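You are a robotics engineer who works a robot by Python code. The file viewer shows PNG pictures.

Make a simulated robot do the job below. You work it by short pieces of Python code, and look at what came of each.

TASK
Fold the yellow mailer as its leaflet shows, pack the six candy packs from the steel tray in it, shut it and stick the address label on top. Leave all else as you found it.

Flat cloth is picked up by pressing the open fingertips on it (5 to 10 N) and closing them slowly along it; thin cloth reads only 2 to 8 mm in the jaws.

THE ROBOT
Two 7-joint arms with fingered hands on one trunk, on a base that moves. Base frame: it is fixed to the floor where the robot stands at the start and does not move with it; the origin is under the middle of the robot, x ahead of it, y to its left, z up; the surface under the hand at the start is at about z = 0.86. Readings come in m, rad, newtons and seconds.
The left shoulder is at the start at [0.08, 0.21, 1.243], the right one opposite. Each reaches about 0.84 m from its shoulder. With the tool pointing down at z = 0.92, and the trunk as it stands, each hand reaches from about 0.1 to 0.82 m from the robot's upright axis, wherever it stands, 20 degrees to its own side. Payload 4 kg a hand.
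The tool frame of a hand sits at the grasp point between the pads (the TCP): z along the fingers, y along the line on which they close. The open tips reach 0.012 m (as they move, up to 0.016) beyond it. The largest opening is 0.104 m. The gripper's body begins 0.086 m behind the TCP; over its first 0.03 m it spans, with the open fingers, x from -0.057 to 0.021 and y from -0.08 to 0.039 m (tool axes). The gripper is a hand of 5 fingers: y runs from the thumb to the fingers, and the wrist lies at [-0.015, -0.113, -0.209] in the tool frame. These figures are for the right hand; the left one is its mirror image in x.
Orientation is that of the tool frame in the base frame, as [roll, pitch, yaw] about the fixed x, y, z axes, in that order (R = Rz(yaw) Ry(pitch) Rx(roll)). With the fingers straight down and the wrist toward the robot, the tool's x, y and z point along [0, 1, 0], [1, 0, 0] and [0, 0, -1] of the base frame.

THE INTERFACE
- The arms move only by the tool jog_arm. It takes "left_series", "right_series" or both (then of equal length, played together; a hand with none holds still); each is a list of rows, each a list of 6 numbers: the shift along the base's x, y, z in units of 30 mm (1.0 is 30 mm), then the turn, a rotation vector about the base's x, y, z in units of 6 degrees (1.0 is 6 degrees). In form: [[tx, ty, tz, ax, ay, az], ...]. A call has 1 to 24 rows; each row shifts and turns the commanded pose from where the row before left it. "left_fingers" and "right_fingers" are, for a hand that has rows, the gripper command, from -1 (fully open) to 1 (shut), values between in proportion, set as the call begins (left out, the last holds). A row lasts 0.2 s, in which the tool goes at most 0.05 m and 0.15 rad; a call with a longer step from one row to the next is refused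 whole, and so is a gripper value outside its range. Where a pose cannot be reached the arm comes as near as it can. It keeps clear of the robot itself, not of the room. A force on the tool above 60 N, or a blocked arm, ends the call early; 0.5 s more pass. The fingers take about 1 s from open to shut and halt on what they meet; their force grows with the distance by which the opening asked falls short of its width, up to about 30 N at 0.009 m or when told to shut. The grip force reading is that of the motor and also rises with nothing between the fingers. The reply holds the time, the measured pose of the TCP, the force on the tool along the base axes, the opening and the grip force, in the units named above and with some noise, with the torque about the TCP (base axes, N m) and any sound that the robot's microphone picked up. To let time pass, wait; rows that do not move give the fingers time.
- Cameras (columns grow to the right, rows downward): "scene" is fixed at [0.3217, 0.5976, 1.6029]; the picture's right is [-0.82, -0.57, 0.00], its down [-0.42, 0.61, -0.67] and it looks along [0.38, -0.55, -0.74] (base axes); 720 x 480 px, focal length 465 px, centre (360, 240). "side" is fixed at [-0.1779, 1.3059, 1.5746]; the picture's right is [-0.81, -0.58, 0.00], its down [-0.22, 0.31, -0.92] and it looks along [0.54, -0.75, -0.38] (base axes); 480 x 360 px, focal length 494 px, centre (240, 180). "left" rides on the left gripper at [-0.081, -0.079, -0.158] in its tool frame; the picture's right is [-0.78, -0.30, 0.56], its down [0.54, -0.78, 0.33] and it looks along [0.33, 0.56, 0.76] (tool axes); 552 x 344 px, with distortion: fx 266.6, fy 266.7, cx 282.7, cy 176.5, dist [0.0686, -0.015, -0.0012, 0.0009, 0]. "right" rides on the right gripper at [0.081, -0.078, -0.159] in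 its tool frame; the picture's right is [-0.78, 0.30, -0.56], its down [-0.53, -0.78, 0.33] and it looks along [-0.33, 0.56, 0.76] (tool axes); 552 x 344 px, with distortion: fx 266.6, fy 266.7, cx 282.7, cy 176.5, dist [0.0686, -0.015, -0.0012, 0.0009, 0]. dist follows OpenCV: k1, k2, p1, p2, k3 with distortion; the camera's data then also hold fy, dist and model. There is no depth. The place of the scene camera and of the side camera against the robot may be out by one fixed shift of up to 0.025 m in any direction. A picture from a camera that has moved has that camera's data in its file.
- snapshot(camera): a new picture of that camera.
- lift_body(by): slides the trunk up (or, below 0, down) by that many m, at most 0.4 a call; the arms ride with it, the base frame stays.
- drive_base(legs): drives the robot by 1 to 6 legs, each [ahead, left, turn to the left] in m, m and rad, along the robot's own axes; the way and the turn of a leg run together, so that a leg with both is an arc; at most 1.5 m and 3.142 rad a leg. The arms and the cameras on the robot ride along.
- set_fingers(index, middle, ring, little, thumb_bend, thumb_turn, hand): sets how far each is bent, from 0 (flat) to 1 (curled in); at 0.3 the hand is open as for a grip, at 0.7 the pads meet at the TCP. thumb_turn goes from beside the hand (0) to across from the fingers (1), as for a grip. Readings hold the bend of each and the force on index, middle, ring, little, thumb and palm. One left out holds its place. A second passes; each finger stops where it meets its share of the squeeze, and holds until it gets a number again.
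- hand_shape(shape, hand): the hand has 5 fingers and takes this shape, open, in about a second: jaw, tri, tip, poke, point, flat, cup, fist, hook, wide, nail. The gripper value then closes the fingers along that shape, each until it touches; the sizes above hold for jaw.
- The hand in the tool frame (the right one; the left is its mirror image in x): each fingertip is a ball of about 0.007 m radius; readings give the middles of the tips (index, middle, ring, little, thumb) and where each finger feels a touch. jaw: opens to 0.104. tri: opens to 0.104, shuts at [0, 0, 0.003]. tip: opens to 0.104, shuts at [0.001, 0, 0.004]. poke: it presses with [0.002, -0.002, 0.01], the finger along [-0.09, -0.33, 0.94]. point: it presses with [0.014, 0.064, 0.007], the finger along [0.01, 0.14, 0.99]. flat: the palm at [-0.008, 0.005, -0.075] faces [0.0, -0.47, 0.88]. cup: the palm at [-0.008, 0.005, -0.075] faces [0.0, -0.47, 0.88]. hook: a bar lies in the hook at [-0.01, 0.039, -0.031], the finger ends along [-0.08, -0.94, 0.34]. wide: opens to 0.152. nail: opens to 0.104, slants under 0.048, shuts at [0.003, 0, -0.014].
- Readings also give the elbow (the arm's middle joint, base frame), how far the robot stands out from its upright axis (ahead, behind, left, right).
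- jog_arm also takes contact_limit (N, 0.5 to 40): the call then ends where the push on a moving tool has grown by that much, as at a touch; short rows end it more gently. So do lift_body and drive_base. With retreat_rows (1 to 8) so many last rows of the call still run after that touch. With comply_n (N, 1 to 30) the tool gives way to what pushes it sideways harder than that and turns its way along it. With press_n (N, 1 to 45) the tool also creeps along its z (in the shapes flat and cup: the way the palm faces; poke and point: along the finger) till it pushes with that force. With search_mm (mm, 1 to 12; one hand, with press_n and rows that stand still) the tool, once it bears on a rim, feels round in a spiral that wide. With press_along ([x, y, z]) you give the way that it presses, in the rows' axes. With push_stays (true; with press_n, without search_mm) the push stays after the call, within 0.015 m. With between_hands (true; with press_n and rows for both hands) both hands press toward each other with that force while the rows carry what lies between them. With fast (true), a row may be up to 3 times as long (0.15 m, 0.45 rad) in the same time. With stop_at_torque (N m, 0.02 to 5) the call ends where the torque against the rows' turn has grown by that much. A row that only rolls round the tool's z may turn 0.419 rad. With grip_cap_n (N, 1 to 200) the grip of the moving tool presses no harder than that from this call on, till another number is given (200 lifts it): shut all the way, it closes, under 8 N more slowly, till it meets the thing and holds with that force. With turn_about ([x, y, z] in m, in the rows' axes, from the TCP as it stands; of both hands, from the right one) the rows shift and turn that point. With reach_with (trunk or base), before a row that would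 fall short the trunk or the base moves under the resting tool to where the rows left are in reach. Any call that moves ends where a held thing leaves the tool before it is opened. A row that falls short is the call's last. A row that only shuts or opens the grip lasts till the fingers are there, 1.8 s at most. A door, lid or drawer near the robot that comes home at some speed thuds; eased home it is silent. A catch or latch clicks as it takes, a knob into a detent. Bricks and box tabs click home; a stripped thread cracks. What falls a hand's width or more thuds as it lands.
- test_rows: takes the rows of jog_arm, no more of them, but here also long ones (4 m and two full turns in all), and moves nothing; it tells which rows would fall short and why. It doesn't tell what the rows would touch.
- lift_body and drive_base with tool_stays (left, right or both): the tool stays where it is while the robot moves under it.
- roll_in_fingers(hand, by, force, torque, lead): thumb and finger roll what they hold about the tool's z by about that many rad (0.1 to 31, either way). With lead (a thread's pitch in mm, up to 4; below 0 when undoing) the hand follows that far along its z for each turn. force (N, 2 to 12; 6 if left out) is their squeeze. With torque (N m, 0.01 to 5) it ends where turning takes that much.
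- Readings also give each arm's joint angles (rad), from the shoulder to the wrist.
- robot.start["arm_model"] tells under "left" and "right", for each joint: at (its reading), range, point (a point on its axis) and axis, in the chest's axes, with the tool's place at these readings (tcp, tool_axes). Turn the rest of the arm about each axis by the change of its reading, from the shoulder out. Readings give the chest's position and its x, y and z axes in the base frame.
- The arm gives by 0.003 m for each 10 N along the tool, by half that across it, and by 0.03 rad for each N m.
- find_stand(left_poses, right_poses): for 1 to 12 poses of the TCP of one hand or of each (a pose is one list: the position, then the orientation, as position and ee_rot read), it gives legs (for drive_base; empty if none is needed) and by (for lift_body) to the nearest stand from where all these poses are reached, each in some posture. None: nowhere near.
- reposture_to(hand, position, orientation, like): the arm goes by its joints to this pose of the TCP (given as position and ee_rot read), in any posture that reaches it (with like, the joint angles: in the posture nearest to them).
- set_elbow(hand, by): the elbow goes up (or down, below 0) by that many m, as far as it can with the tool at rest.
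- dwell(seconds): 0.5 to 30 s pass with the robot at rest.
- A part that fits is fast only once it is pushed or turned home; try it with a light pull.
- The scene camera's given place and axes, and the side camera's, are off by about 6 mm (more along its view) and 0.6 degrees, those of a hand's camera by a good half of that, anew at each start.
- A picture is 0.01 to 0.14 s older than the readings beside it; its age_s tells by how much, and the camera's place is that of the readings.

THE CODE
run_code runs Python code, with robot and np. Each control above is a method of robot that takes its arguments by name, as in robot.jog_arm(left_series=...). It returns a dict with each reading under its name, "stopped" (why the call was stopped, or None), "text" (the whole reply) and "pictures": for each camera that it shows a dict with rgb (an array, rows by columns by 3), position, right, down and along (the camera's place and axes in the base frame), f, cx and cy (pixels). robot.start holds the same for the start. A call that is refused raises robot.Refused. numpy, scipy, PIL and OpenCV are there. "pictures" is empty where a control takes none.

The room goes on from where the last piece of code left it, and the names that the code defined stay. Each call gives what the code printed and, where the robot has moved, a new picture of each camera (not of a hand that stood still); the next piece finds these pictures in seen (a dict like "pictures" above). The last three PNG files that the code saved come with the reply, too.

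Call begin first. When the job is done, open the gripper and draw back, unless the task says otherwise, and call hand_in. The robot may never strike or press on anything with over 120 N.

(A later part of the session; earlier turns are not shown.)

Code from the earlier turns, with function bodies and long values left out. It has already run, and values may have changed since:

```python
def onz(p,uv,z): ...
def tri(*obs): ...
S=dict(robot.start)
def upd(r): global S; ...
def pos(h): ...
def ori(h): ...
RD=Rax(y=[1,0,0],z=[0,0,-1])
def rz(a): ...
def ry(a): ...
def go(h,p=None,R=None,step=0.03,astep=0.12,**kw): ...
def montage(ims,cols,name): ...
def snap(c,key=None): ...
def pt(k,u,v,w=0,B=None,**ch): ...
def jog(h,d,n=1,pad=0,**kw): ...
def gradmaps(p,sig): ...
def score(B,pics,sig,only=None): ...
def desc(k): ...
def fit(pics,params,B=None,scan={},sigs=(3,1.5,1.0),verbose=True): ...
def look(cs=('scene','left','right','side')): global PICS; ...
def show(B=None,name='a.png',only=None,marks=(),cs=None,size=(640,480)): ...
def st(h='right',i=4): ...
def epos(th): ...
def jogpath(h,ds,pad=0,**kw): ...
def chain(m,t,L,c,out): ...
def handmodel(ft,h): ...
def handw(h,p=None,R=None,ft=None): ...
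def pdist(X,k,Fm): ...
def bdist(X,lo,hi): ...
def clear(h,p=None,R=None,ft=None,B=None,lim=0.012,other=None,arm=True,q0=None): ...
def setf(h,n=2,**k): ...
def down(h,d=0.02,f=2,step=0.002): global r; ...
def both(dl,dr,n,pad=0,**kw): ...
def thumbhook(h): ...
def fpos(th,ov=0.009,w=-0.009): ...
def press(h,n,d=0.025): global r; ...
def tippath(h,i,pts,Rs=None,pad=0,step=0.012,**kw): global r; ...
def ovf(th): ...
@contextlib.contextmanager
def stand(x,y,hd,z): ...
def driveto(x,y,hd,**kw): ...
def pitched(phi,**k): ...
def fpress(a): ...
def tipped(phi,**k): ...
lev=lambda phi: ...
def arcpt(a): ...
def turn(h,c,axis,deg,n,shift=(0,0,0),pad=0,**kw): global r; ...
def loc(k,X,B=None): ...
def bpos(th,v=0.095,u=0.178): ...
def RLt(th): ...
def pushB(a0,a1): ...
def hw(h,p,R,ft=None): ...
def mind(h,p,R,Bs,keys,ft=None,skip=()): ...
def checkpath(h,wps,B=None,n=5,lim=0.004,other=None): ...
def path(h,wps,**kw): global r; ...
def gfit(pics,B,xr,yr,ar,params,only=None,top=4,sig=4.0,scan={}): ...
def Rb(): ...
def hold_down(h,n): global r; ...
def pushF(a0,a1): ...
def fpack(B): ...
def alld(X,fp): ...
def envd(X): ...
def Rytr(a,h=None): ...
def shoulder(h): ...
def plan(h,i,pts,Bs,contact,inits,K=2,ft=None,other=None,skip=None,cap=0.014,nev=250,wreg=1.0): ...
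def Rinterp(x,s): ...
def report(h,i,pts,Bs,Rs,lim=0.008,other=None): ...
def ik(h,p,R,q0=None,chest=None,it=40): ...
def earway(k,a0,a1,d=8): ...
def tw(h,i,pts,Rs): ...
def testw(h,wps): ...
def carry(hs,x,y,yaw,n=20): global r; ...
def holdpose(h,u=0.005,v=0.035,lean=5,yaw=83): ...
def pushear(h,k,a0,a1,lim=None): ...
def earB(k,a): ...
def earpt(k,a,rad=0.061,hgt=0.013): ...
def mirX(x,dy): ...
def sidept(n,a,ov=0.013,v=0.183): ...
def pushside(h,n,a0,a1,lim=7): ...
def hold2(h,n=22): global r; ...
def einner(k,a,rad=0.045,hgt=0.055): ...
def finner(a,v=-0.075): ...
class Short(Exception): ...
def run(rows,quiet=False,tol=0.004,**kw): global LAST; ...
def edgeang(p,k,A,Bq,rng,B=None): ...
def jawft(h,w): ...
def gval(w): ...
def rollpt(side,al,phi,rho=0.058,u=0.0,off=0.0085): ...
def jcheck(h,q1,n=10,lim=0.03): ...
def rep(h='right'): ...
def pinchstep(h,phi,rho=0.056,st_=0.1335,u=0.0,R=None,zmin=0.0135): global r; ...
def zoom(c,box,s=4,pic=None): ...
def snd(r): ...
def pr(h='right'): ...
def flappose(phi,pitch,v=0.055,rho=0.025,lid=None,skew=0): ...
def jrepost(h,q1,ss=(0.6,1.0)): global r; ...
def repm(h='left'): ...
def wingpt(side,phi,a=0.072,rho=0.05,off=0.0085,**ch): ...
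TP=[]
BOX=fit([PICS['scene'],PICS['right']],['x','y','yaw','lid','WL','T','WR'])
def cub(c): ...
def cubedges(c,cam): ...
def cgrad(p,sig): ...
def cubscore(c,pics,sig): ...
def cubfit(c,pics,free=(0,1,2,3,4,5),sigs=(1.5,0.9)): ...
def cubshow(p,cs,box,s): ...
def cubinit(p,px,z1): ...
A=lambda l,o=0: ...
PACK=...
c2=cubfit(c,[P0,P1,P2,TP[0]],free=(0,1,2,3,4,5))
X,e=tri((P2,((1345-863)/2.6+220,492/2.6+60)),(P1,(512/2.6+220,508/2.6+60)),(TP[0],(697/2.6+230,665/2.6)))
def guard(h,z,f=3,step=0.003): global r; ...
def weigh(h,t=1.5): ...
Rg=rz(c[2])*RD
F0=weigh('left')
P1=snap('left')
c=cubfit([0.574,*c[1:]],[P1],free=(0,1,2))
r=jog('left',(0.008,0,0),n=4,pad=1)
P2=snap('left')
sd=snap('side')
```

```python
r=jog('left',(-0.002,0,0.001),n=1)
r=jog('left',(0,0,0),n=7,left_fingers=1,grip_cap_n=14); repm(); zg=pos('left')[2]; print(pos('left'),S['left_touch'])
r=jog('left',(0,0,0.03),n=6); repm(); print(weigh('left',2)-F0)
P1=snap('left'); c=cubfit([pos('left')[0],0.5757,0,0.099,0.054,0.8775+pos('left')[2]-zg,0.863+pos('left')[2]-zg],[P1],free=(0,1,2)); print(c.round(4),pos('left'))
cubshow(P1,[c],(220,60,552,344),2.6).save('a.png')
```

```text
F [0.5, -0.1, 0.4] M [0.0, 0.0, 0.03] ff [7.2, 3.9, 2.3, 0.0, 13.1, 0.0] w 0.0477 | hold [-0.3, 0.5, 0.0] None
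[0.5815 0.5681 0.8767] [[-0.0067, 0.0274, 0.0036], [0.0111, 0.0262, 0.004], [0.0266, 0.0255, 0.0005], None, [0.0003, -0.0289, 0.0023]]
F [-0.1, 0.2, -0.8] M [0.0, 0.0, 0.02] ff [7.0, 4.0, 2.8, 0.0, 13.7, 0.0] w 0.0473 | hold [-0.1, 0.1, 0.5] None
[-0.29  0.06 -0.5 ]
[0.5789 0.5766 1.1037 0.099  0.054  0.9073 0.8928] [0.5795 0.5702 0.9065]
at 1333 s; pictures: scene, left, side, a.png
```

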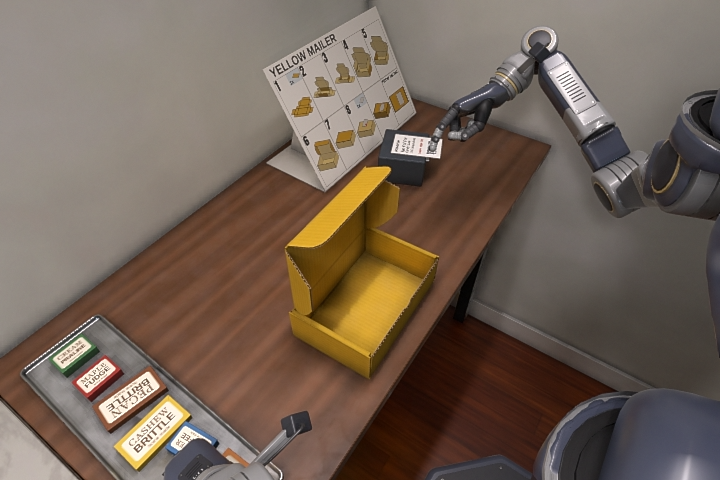

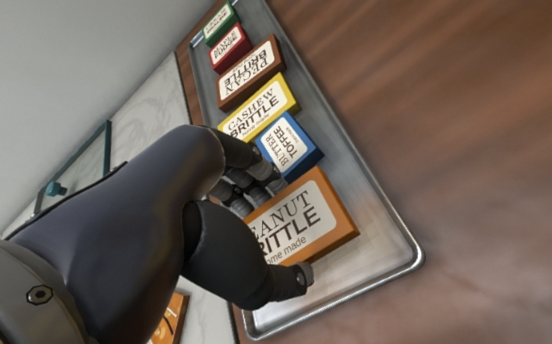

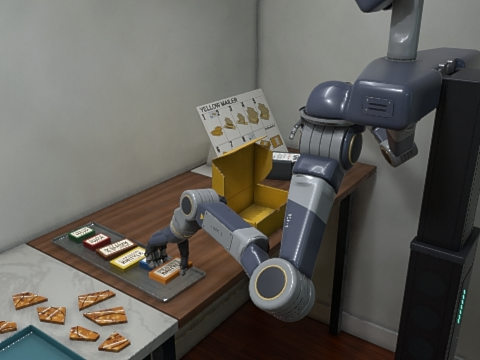

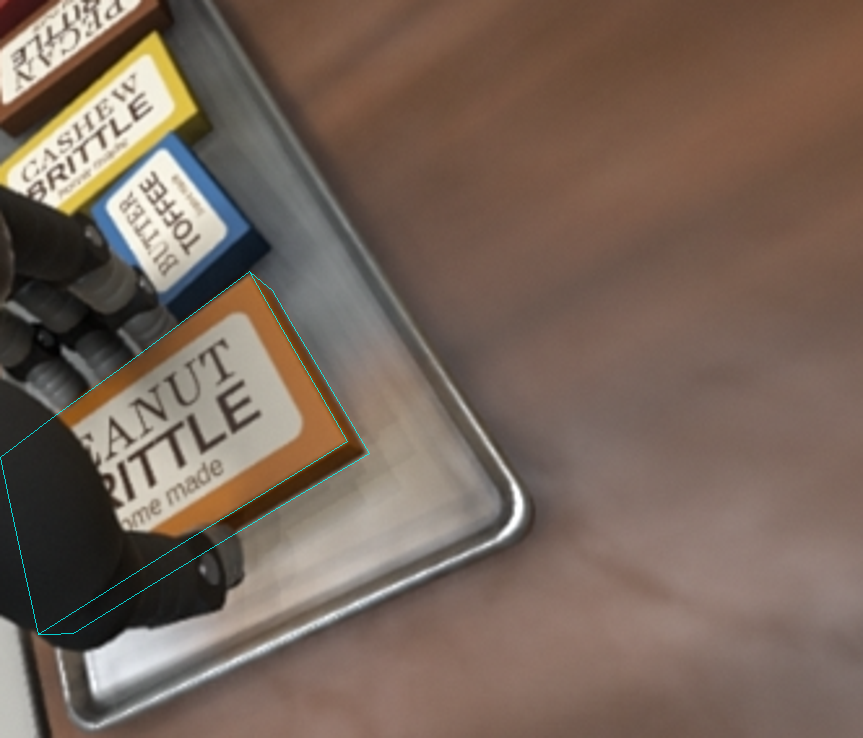

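```python
def yawof(h): m=ori(h).as_matrix(); return np.degrees(np.arctan2(m[1,1],m[0,1]))
def inhand(c,h='left'):
    yh=yawof(h); d=rz(-yh).apply([c[0]-pos(h)[0],c[1]-pos(h)[1],0]); return d,c[2]-yh,pos(h)[2]-c[6]
def placepose(ih,u,v,yaw=0):
    d,dy,dz=ih; yh=BOX['yaw']+yaw-dy; p=pt('base',u,v)-rz(yh).apply(d); return p,rz(yh)*RD
def placepath(ih,u,v,zs,yaw=0):
    p,R=placepose(ih,u,v,yaw); zc=0.948+ih[2]
    return [(np.r_[pos('left')[:2],zc],ori('left')),(np.array([0.53,0.42,zc+0.003]),R),(np.array([0.52,0.30,zc+0.003]),R),(np.array([0.555,p[1],zc+0.003]),R),(np.array([p[0]-0.008,p[1],zc]),R),(np.array([p[0],p[1],zs+ih[2]+0.008]),R)]
ih=inhand(c); print(ih)
w=placepath(ih,-0.002,-0.051,0.863); checkpath('left',w,lim=0.012); testw('left',w)
```

```text
(array([-0.00080396,  0.00639904,  0.        ]), np.float64(3.3264521349614107), np.float64(0.013700000000000156))
   left 0 0.2 packs/mD:9
   left 5 1.0 base/mD:10
every row is in reach
at 1333 s; pictures: scene, side
```

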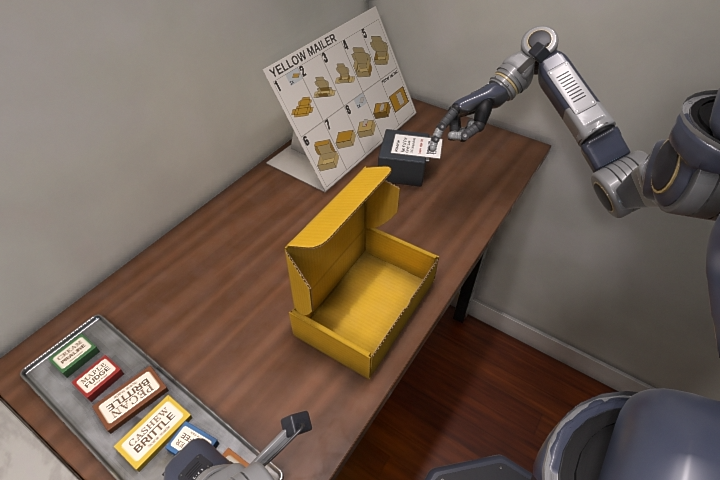

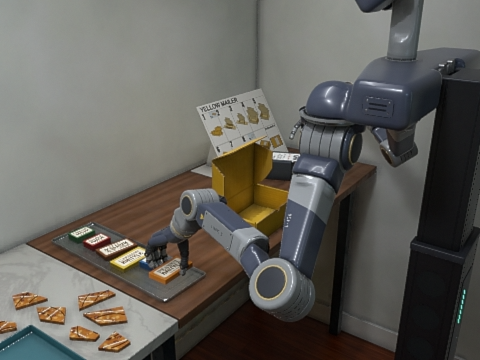

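```python
path('left',w[:4],step=0.02); print(S['left_joint angles'],S['left_elbow']); repm()
path('left',w[4:],step=0.012); repm()
guard('left',0.863+ih[2]-0.003,f=2,step=0.002)
look(); show(BOX)
```

```text
[-0.302, 0.883, -1.122, 1.499, 0.155, -1.759, 1.335] [0.4433, 0.43, 1.0761]
F [-0.2, -0.5, -1.3] M [-0.02, 0.04, 0.02] ff [7.2, 4.1, 2.3, 0.0, 13.4, 0.2] w 0.0472 | hold [0.1, 0.1, -0.1] None
F [-0.2, 0.3, -0.2] M [0.02, -0.01, 0.0] ff [7.1, 4.1, 2.1, 0.0, 13.4, 0.0] w 0.0472 | hold [0.2, -0.7, 0.3] None
  z [0.5963 0.1303 0.8753] F [0.9, 0.1, 0.1] ff [8.0, 3.7, 1.8, 0.0, 13.4, 0.0] stopped in row 6 (left hand): the force on the tool changed by as much
at 1344 s; pictures: scene, left, side, a.png
```

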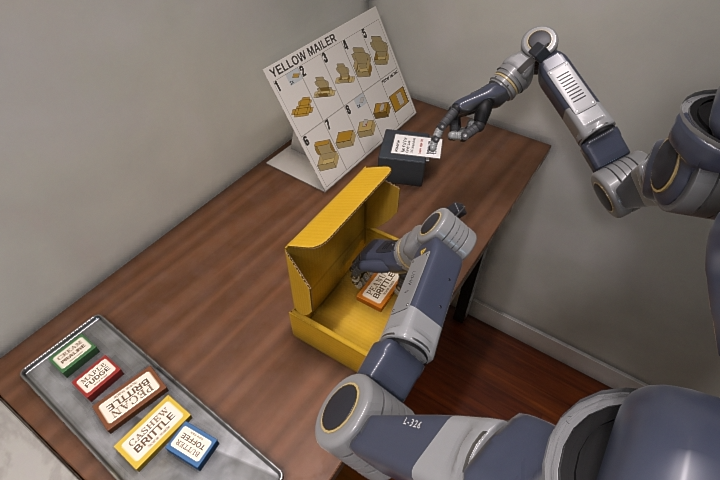

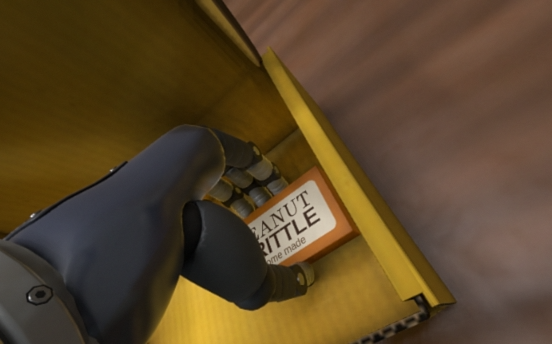

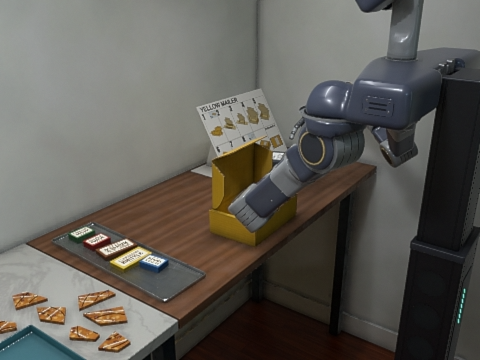

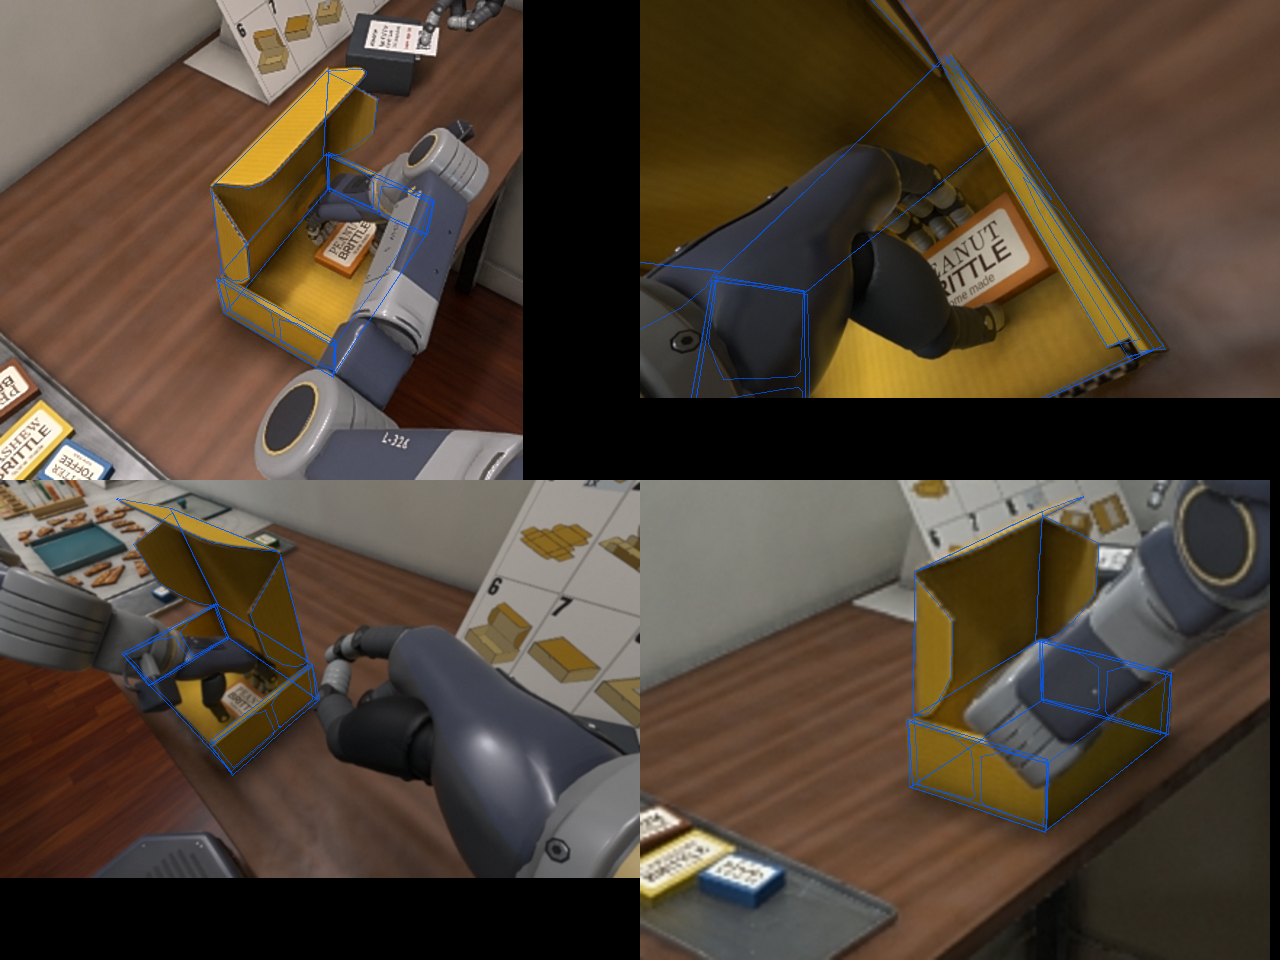

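```python
def release(w_):
    global r
    r=jog('left',(0,0,0.0005),n=1,pad=4,left_fingers=gval(w_)); snd(r)
def backpath(p,R):
    q=pos('left')
    return [(np.array([q[0]-0.004,q[1],max(0.955,q[2]+0.03)]),ori('left')),(np.array([0.555,q[1],max(0.965,q[2]+0.035)]),ori('left')),(np.array([0.52,0.30,0.975]),RD),(np.array([0.54,0.42,0.975]),RD),(np.array(p),R)]
release(0.062)
Rg=rz(-80)*RD
w=backpath((0.655,0.56,0.96),Rg); checkpath('left',w,lim=0.008); testw('left',w)
path('left',w[:2],step=0.012); PB=snap('left'); path('left',w[2:],step=0.025); print(S['left_joint angles'])
P1=snap('left'); sc=snap('scene')
c=np.array([0.668,0.55,-88,0.061,0.043,0.886,0.863])
montage([cubshow(PB,[],(0,0,552,344),1.6),cubshow(P1,[c],(0,0,552,344),1.6),cubshow(sc,[c],(30,320,280,480),3.1)],2,'a.png')
```

```text
every row is in reach
[0.983, 1.134, -1.278, 1.148, 1.677, -1.473, -1.326]
at 1354 s; pictures: scene, left, side, a.png
```

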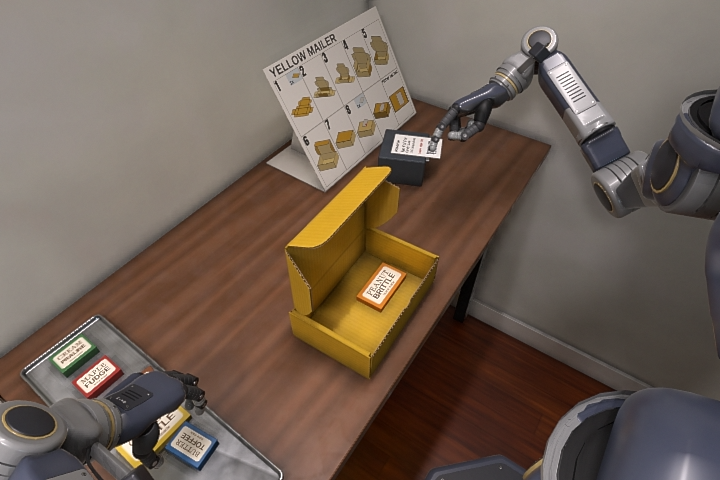

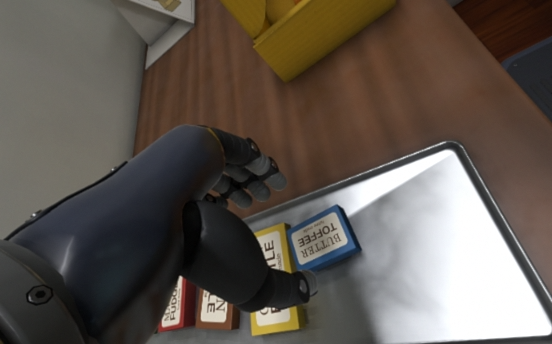

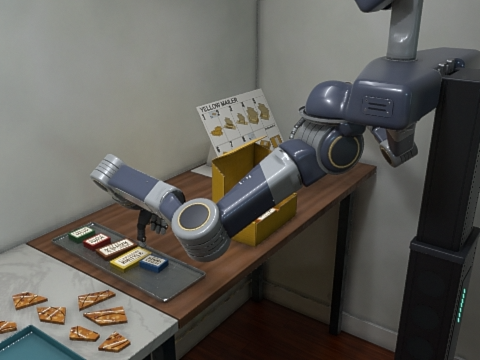

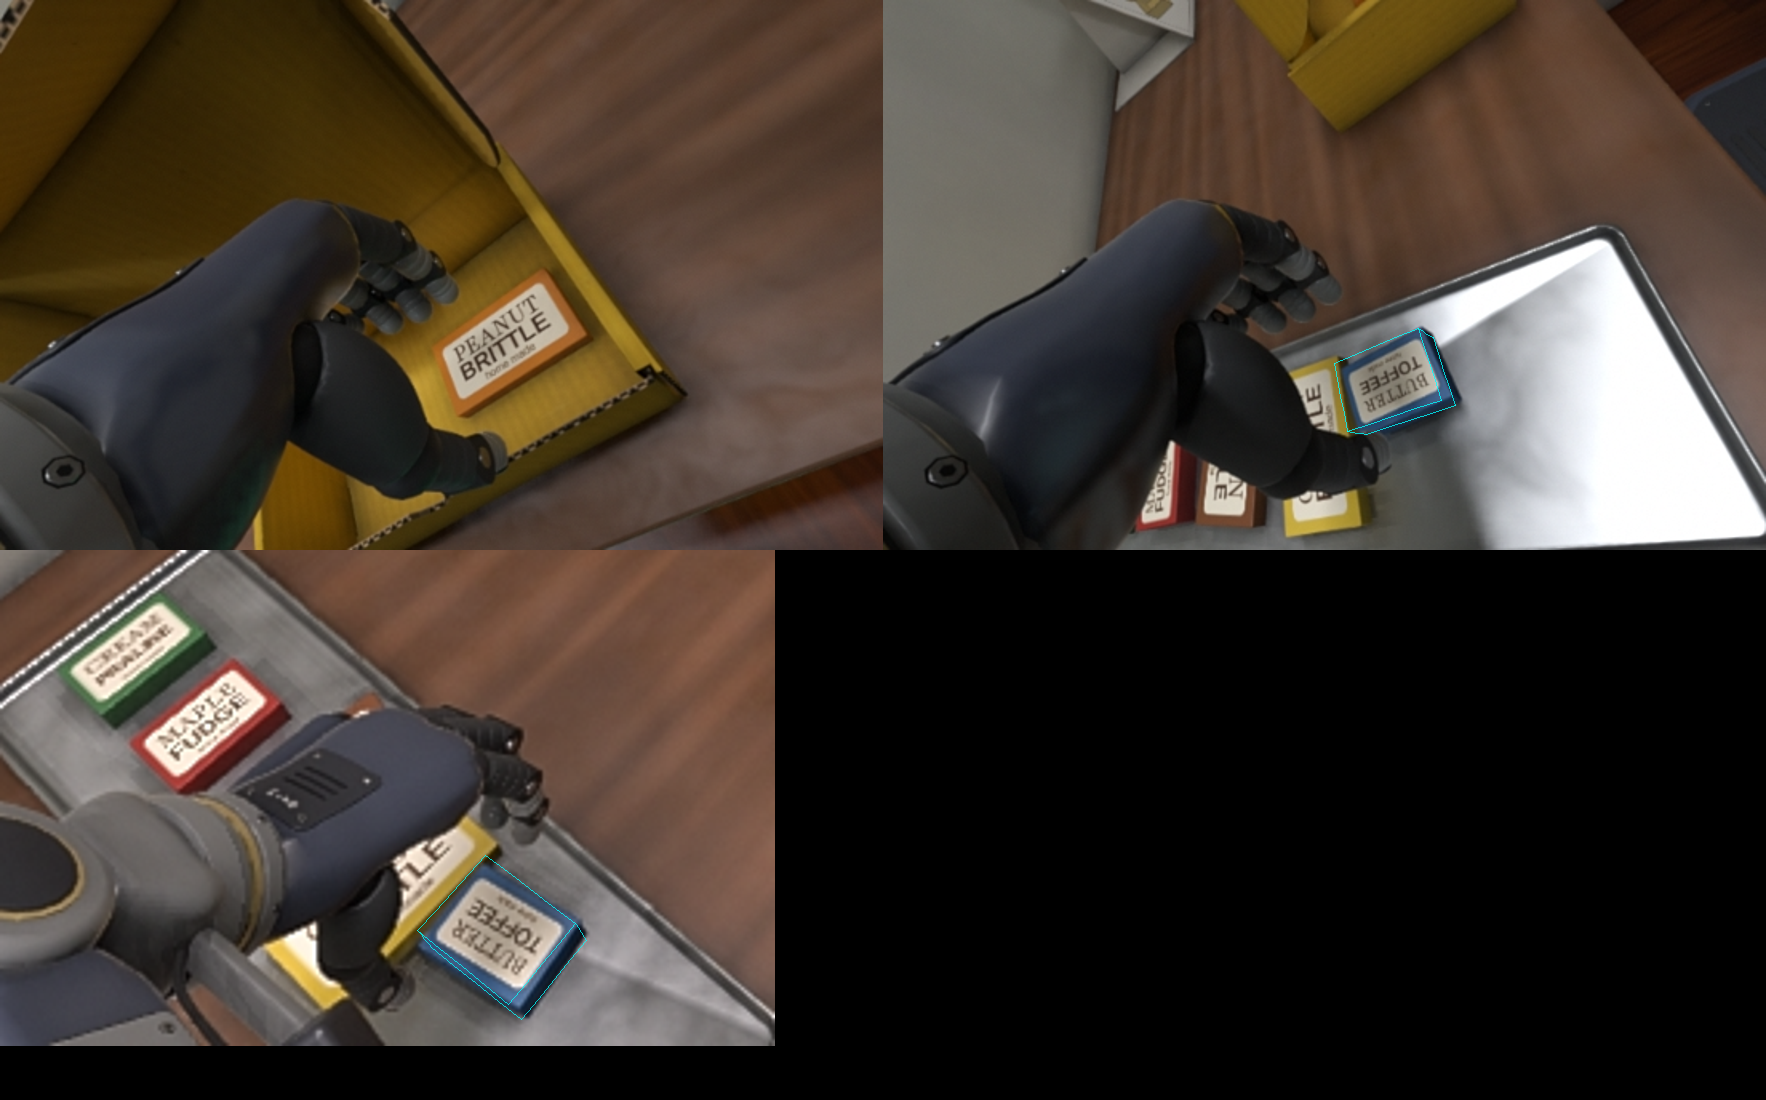

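```python
c=cubfit([0.665,0.551,-90,0.061,0.043,0.886,0.863],[P1,sc],free=(0,1,2,3,4,5)); print(c.round(4))
def pick(c,zg,extra=0.012,off=0.008,dx=0.0,pics=(),rel=3.0,pitch=0,cap=14):
    global r,P1,P2,F0
    c=np.array(c,float)
    def pose(c,z): yh=c[2]-rel; return np.array([c[0],c[1],z])-rz(yh).apply([-dx,off,0]),rz(yh)*ry(-pitch)*RD
    go('left',*pose(c,c[5]+0.03),step=0.015,quiet=True,left_fingers=gval(c[4]+extra)); P1=snap('left')
    c=cubfit(c,[P1,*pics],free=(0,1,2)); print('refit',c.round(4))
    go('left',*pose(c,c[5]+0.014),step=0.008,quiet=True); F0=weigh('left',0.8)
    guard('left',zg,f=2.5,step=0.002); P2=snap('left')
    if pos('left')[2]>zg+0.0035: print('stopped high'); return c,None
    r=jog('left',(0,0,0),n=7,left_fingers=1,grip_cap_n=cap); repm(); z0=pos('left')[2]
    r=jog('left',(0,0,0.03),n=6); repm(); print('weight',weigh('left',1.5)-F0)
    dz=pos('left')[2]-z0; P2=snap('left'); cc=cubfit([c[0],c[1],yawof('left')+rel,c[3],c[4],c[5]+dz,c[6]+dz],[P2],free=(0,1,2)); print('held',cc.round(4),pos('left'))
    montage([cubshow(P1,[c],(150,60,482,344),2.4),cubshow(P2,[cc],(150,60,482,344),2.4)],2,'a.png')
    return c,cc
c,cc=pick(c,0.880)
```

```text
[ 6.62900e-01  5.54900e-01 -8.44228e+01  5.68000e-02  4.00000e-02
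  8.94000e-01  8.63000e-01]
refit [ 6.62600e-01  5.51000e-01 -8.67678e+01  5.68000e-02  4.00000e-02
  8.94000e-01  8.63000e-01]
  z [0.6558 0.5525 0.8794] F [-0.8, -0.2, -0.7] ff [0.0, 0.0, 0.1, 0.1, 0.0, 0.1] 
F [-0.2, -1.3, -0.2] M [0.0, -0.01, -0.01] ff [6.9, 3.6, 2.2, 0.0, 12.9, 0.1] w 0.0388 | hold [-0.4, -0.2, -1.0] None
F [0.3, -0.8, -0.6] M [-0.01, 0.03, 0.01] ff [6.9, 3.8, 2.5, 0.0, 13.0, 0.0] w 0.0383 | hold [0.0, 1.2, -0.1] None
weight [-0.03 -0.31 -0.33]
held [ 6.61900e-01  5.54400e-01 -8.48713e+01  5.68000e-02  4.00000e-02
  9.24700e-01  8.93700e-01] [0.6548 0.5522 0.91  ]
at 1366 s; pictures: scene, left, side, a.png
```

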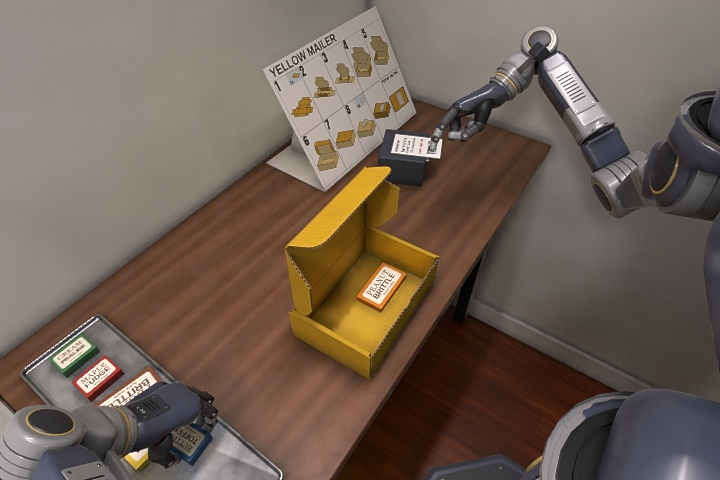

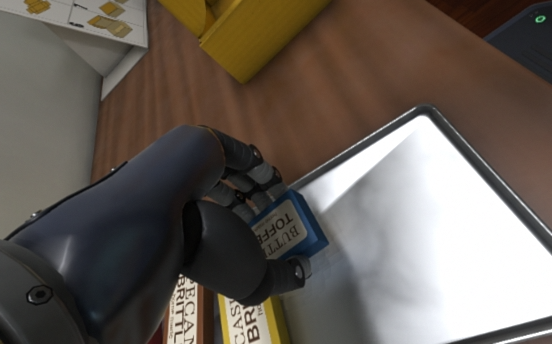

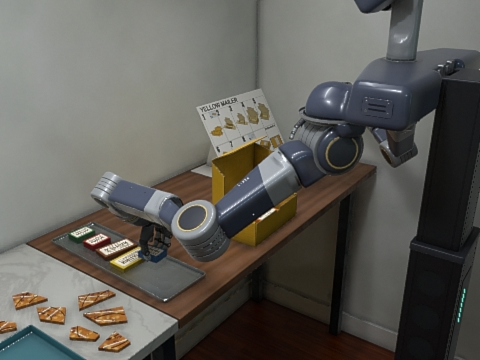

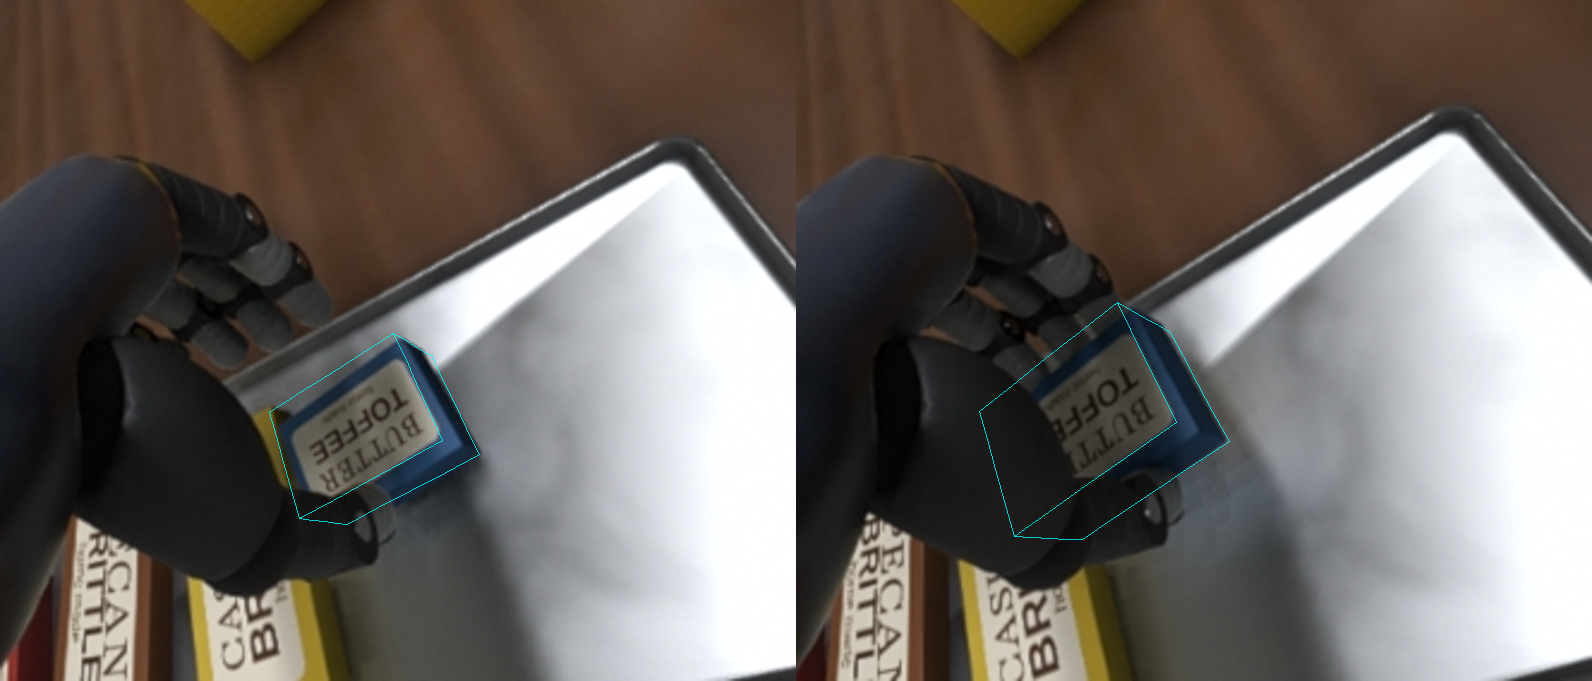

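```python
ih=(np.array([0,0.006,0]),3.0,0.8794-0.863)
def place(ih,u,v,zs,wopen):
    global PB
    w=placepath(ih,u,v,zs); w[1]=(np.array([0.56,0.45,w[1][0][2]]),w[1][1]); checkpath('left',w,lim=0.004)
    path('left',w[:4],step=0.022)
    if r['stopped']: return
    path('left',w[4:],step=0.012)
    if r['stopped']: return
    hit=guard('left',zs+ih[2]-0.005,f=2,step=0.002); print('support z',pos('left')[2]-ih[2])
    if not hit: print('no touch'); return
    release(wopen); repm()
    w=backpath((0.6,0.5,0.96),RD); path('left',w[:2],step=0.012); PB=snap('left'); return True
place(ih,-0.002,-0.068,0.878,0.054)
zoom(None,(150,60,482,344),2.4,pic=PB).save('a.png')
```

```text
z [0.5974 0.1117 0.8931] F [-0.3, 0.3, -0.3] ff [6.8, 3.4, 2.6, 0.0, 12.8, 0.0] stopped in row 7 (left hand): the force on the tool changed by as much
support z 0.8767
F [0.0, -0.3, -0.3] M [-0.03, -0.02, -0.02] ff [0.0, 0.1, 0.1, 0.0, 0.0, 0.0] w 0.0531 | hold [-0.8, -0.4, 0.8] None
at 1382 s; pictures: scene, left, side, a.png
```

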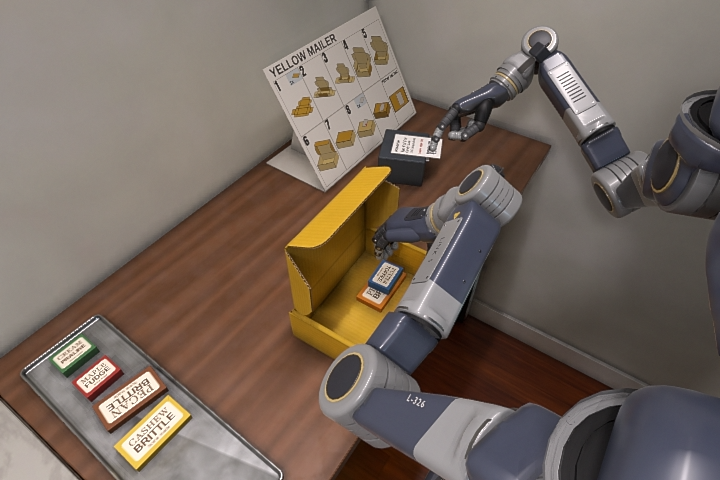

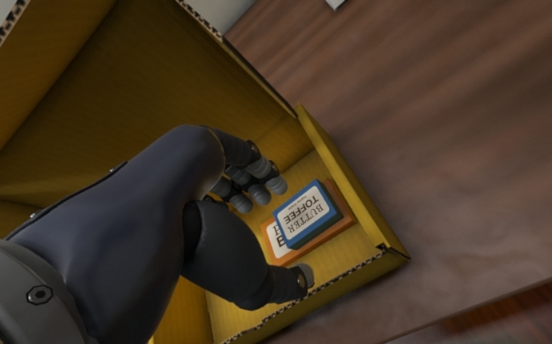

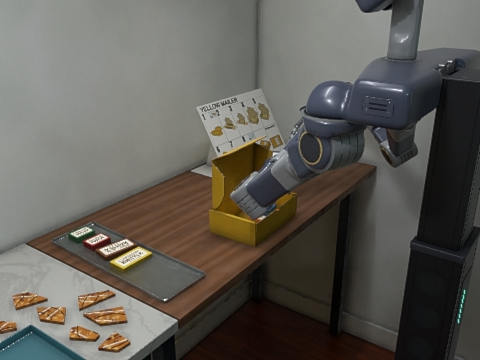

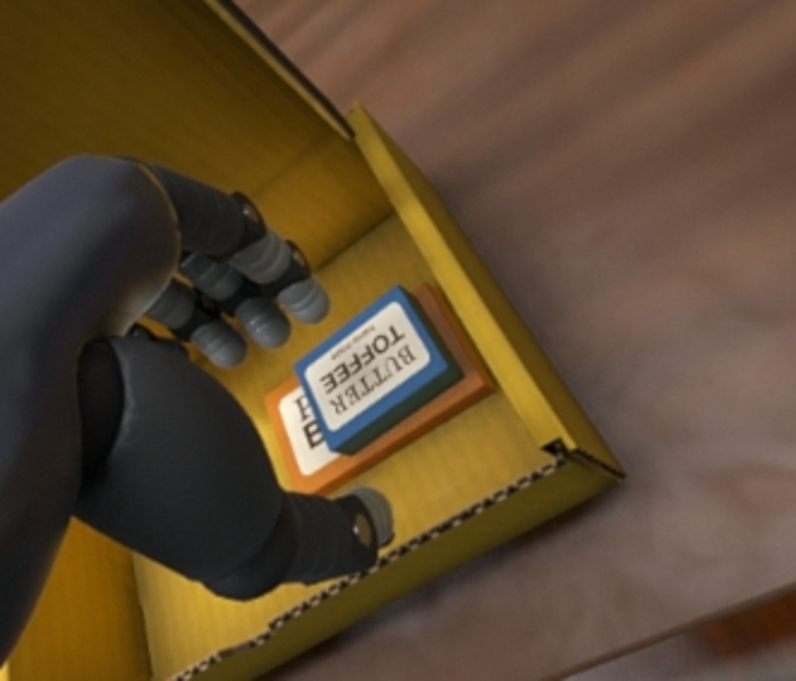

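```python
def bl(p,px,z,o=(150,60),s=2.4): return [loc('base',onz(p,np.array([x/s+o[0],y/s+o[1]]),z))[:2].round(4).tolist() for x,y in px]
print('peanut',bl(PB,[(264,396),(428,284),(486,385),(297,484)],0.8772))
for z in (0.897,0.900): print('toffee',bl(PB,[(293,365),(398,286),(450,365),(335,445)],z))
c=PACK['cashew'].copy(); c[5]=0.8775; c[6]=0.863; c[3]=0.099; c[4]=0.054
w=backpath((c[0]-0.01,c[1]-0.008,0.95),rz(c[2]-3)*RD); path('left',w[2:],step=0.025); P0=snap('left')
c=cubfit(c,[P0],free=(0,1,2)); print(c.round(4))
c,cc=pick(c,0.8765,extra=0.008,pics=[P0],dx=-0.002)
```

```text
peanut [[0.0232, -0.0014], [0.0218, -0.0998], [-0.0314, -0.0996], [-0.0241, -0.0034]]
toffee [[0.0156, -0.0327], [0.0174, -0.0924], [-0.0251, -0.0956], [-0.0271, -0.0379]]
toffee [[0.0137, -0.0343], [0.0155, -0.0932], [-0.0264, -0.0963], [-0.0284, -0.0394]]
[ 0.7327  0.5697 -2.0035  0.099   0.054   0.8775  0.863 ]
refit [ 0.7328  0.5705 -1.6835  0.099   0.054   0.8775  0.863 ]
  z [0.7296 0.5621 0.8777] F [0.5, -0.1, 0.5] ff [0.1, 0.0, 0.1, 0.1, 0.0, 0.1] stopped in row 8 (left hand): the force on the tool changed by as much
F [0.8, 0.6, 0.5] M [-0.01, 0.01, -0.02] ff [7.5, 3.7, 1.9, 0.0, 13.2, 0.1] w 0.0482 | hold [-0.7, -0.7, 0.1] None
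F [0.8, 0.1, -0.2] M [0.0, 0.01, -0.01] ff [7.4, 3.8, 2.2, 0.0, 13.6, 0.1] w 0.0482 | hold [-0.4, 0.4, -0.2] None
weight [ 0.06  0.17 -1.17]
held [ 0.7361  0.5715 -2.3213  0.099   0.054   0.9086  0.8941] [0.7295 0.5632 0.9086]
at 1399 s; pictures: scene, left, side, a.png
```

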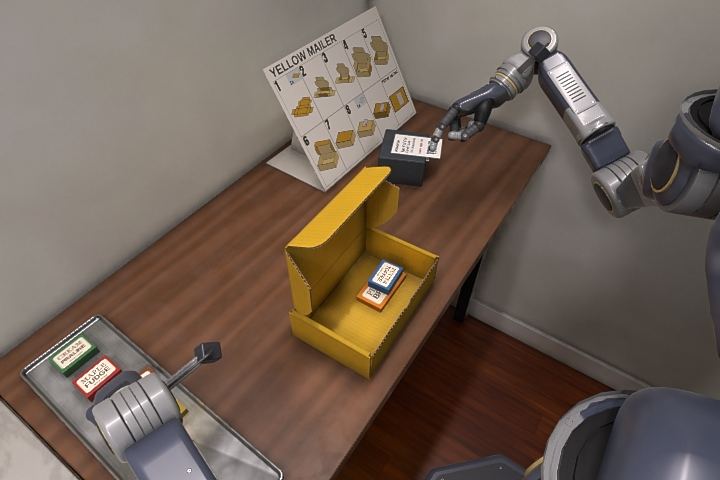

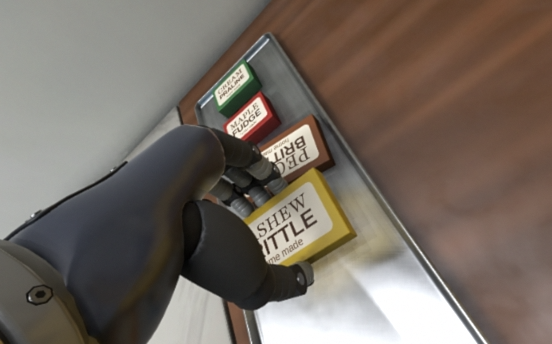

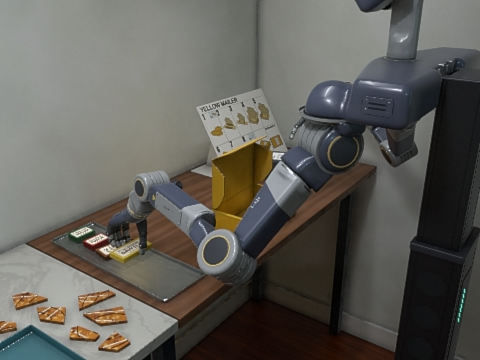

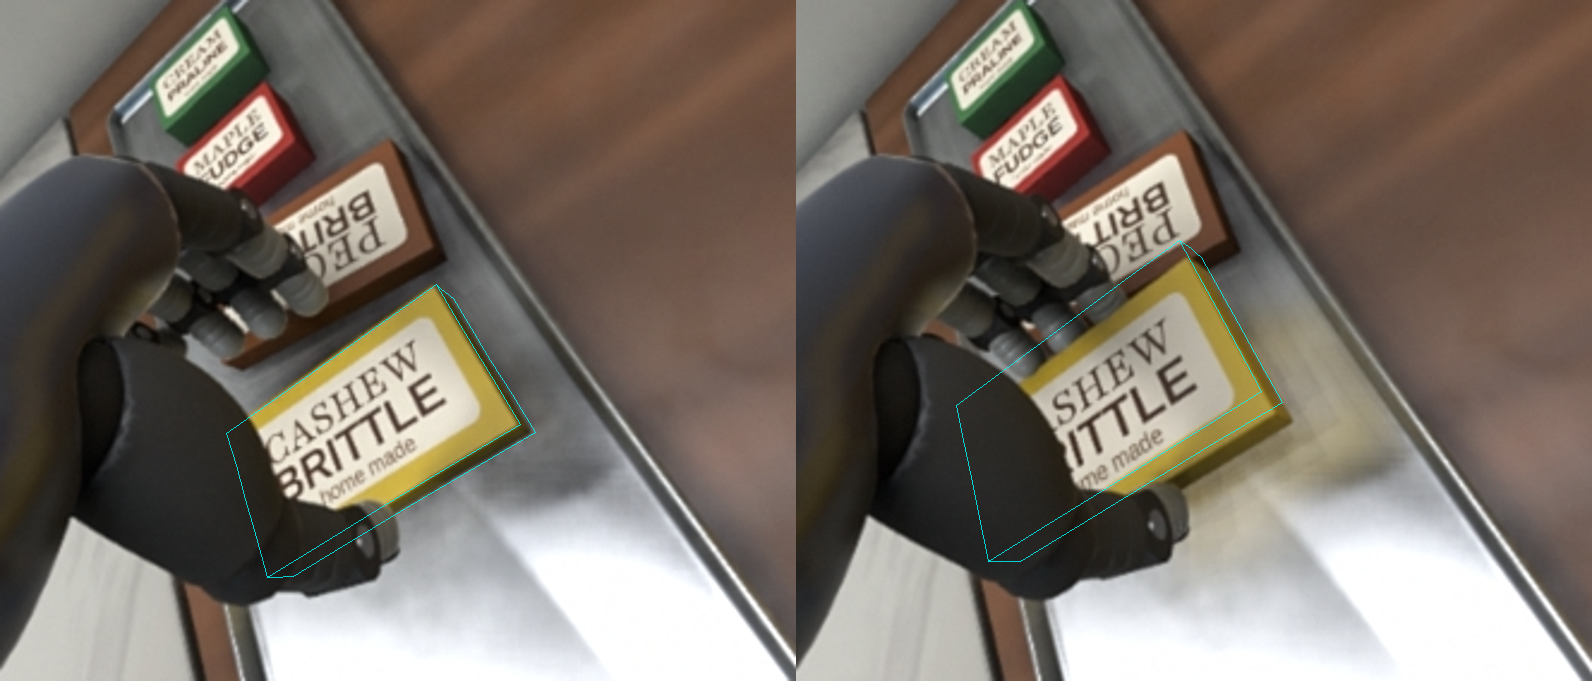

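```python
ih=(np.array([-0.0008,0.0075,0]),3.0,0.8777-0.863)
ok=place(ih,-0.002,0.053,0.863,0.062)
zoom(None,(150,60,482,344),2.4,pic=PB).save('a.png')
```

```text
z [0.5915 0.2354 0.8772] F [1.1, 0.5, 0.0] ff [7.1, 3.8, 2.4, 0.0, 13.4, 0.0] stopped in row 7 (left hand): the force on the tool changed by as much
support z 0.8624999999999999
F [0.8, -0.7, 0.2] M [-0.02, 0.03, -0.01] ff [0.1, 0.0, 0.1, 0.0, 0.0, 0.0] w 0.0623 | hold [-1.1, 0.2, 0.8] None
at 1414 s; pictures: scene, left, side, a.png
```

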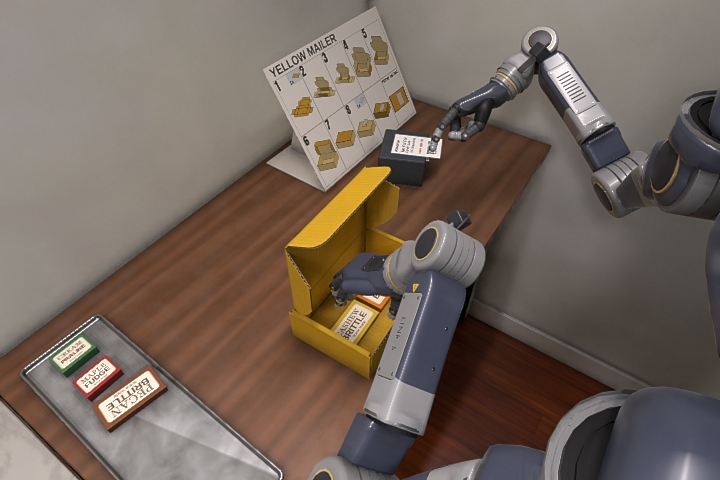

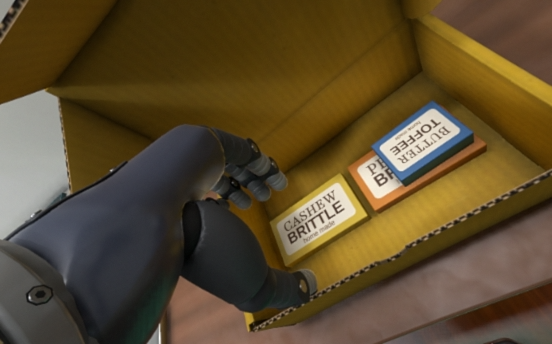

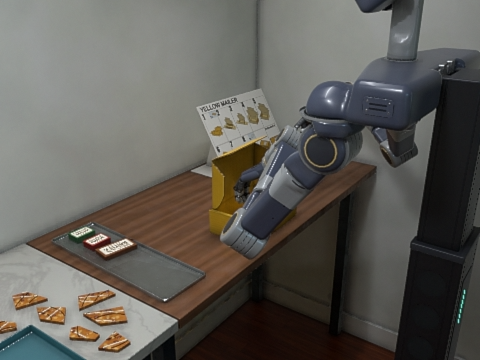

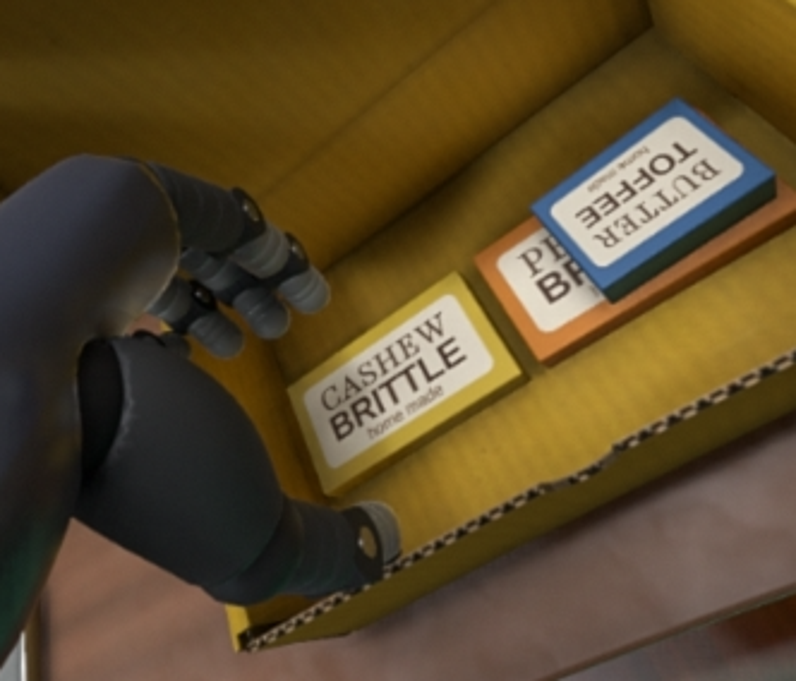

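```python
print('cashew',bl(PB,[(287,388),(456,271),(527,373),(324,492)],0.8772))
print('peanut',bl(PB,[(473,257),(541,361)],0.8772),'toffee',bl(PB,[(531,206),(679,98),(775,174),(604,290)],0.898))
print('floor corner',bl(PB,[(273,345),(658,27)],0.863))
c=PACK['pecan'].copy(); c[5]=0.8775; c[6]=0.863; c[3]=0.099; c[4]=0.054; c[0]+=0.003
w=backpath((c[0]-0.03,c[1]+0.02,0.96),rz(c[2]-3)*RD); path('left',w[2:],step=0.025); P0=snap('left'); sc=snap('scene')
c=cubfit(c,[P0],free=(0,1,2)); print(c.round(4))
cubshow(P0,[c],(150,0,482,284),2.4).save('b.png')
```

```text
cashew [[0.0246, 0.1064], [0.0248, 0.0087], [-0.0298, 0.0061], [-0.0283, 0.1061]]
peanut [[0.0258, -0.0006], [-0.0286, -0.0007]] toffee [[0.0174, -0.0312], [0.0194, -0.0908], [-0.0231, -0.0924], [-0.0264, -0.0332]]
floor corner [[0.0596, 0.1136], [0.0768, -0.1152]]
[  0.8061   0.5566 -10.2572   0.099    0.054    0.8775   0.863 ]
at 1419 s; pictures: scene, left, side, b.png
```

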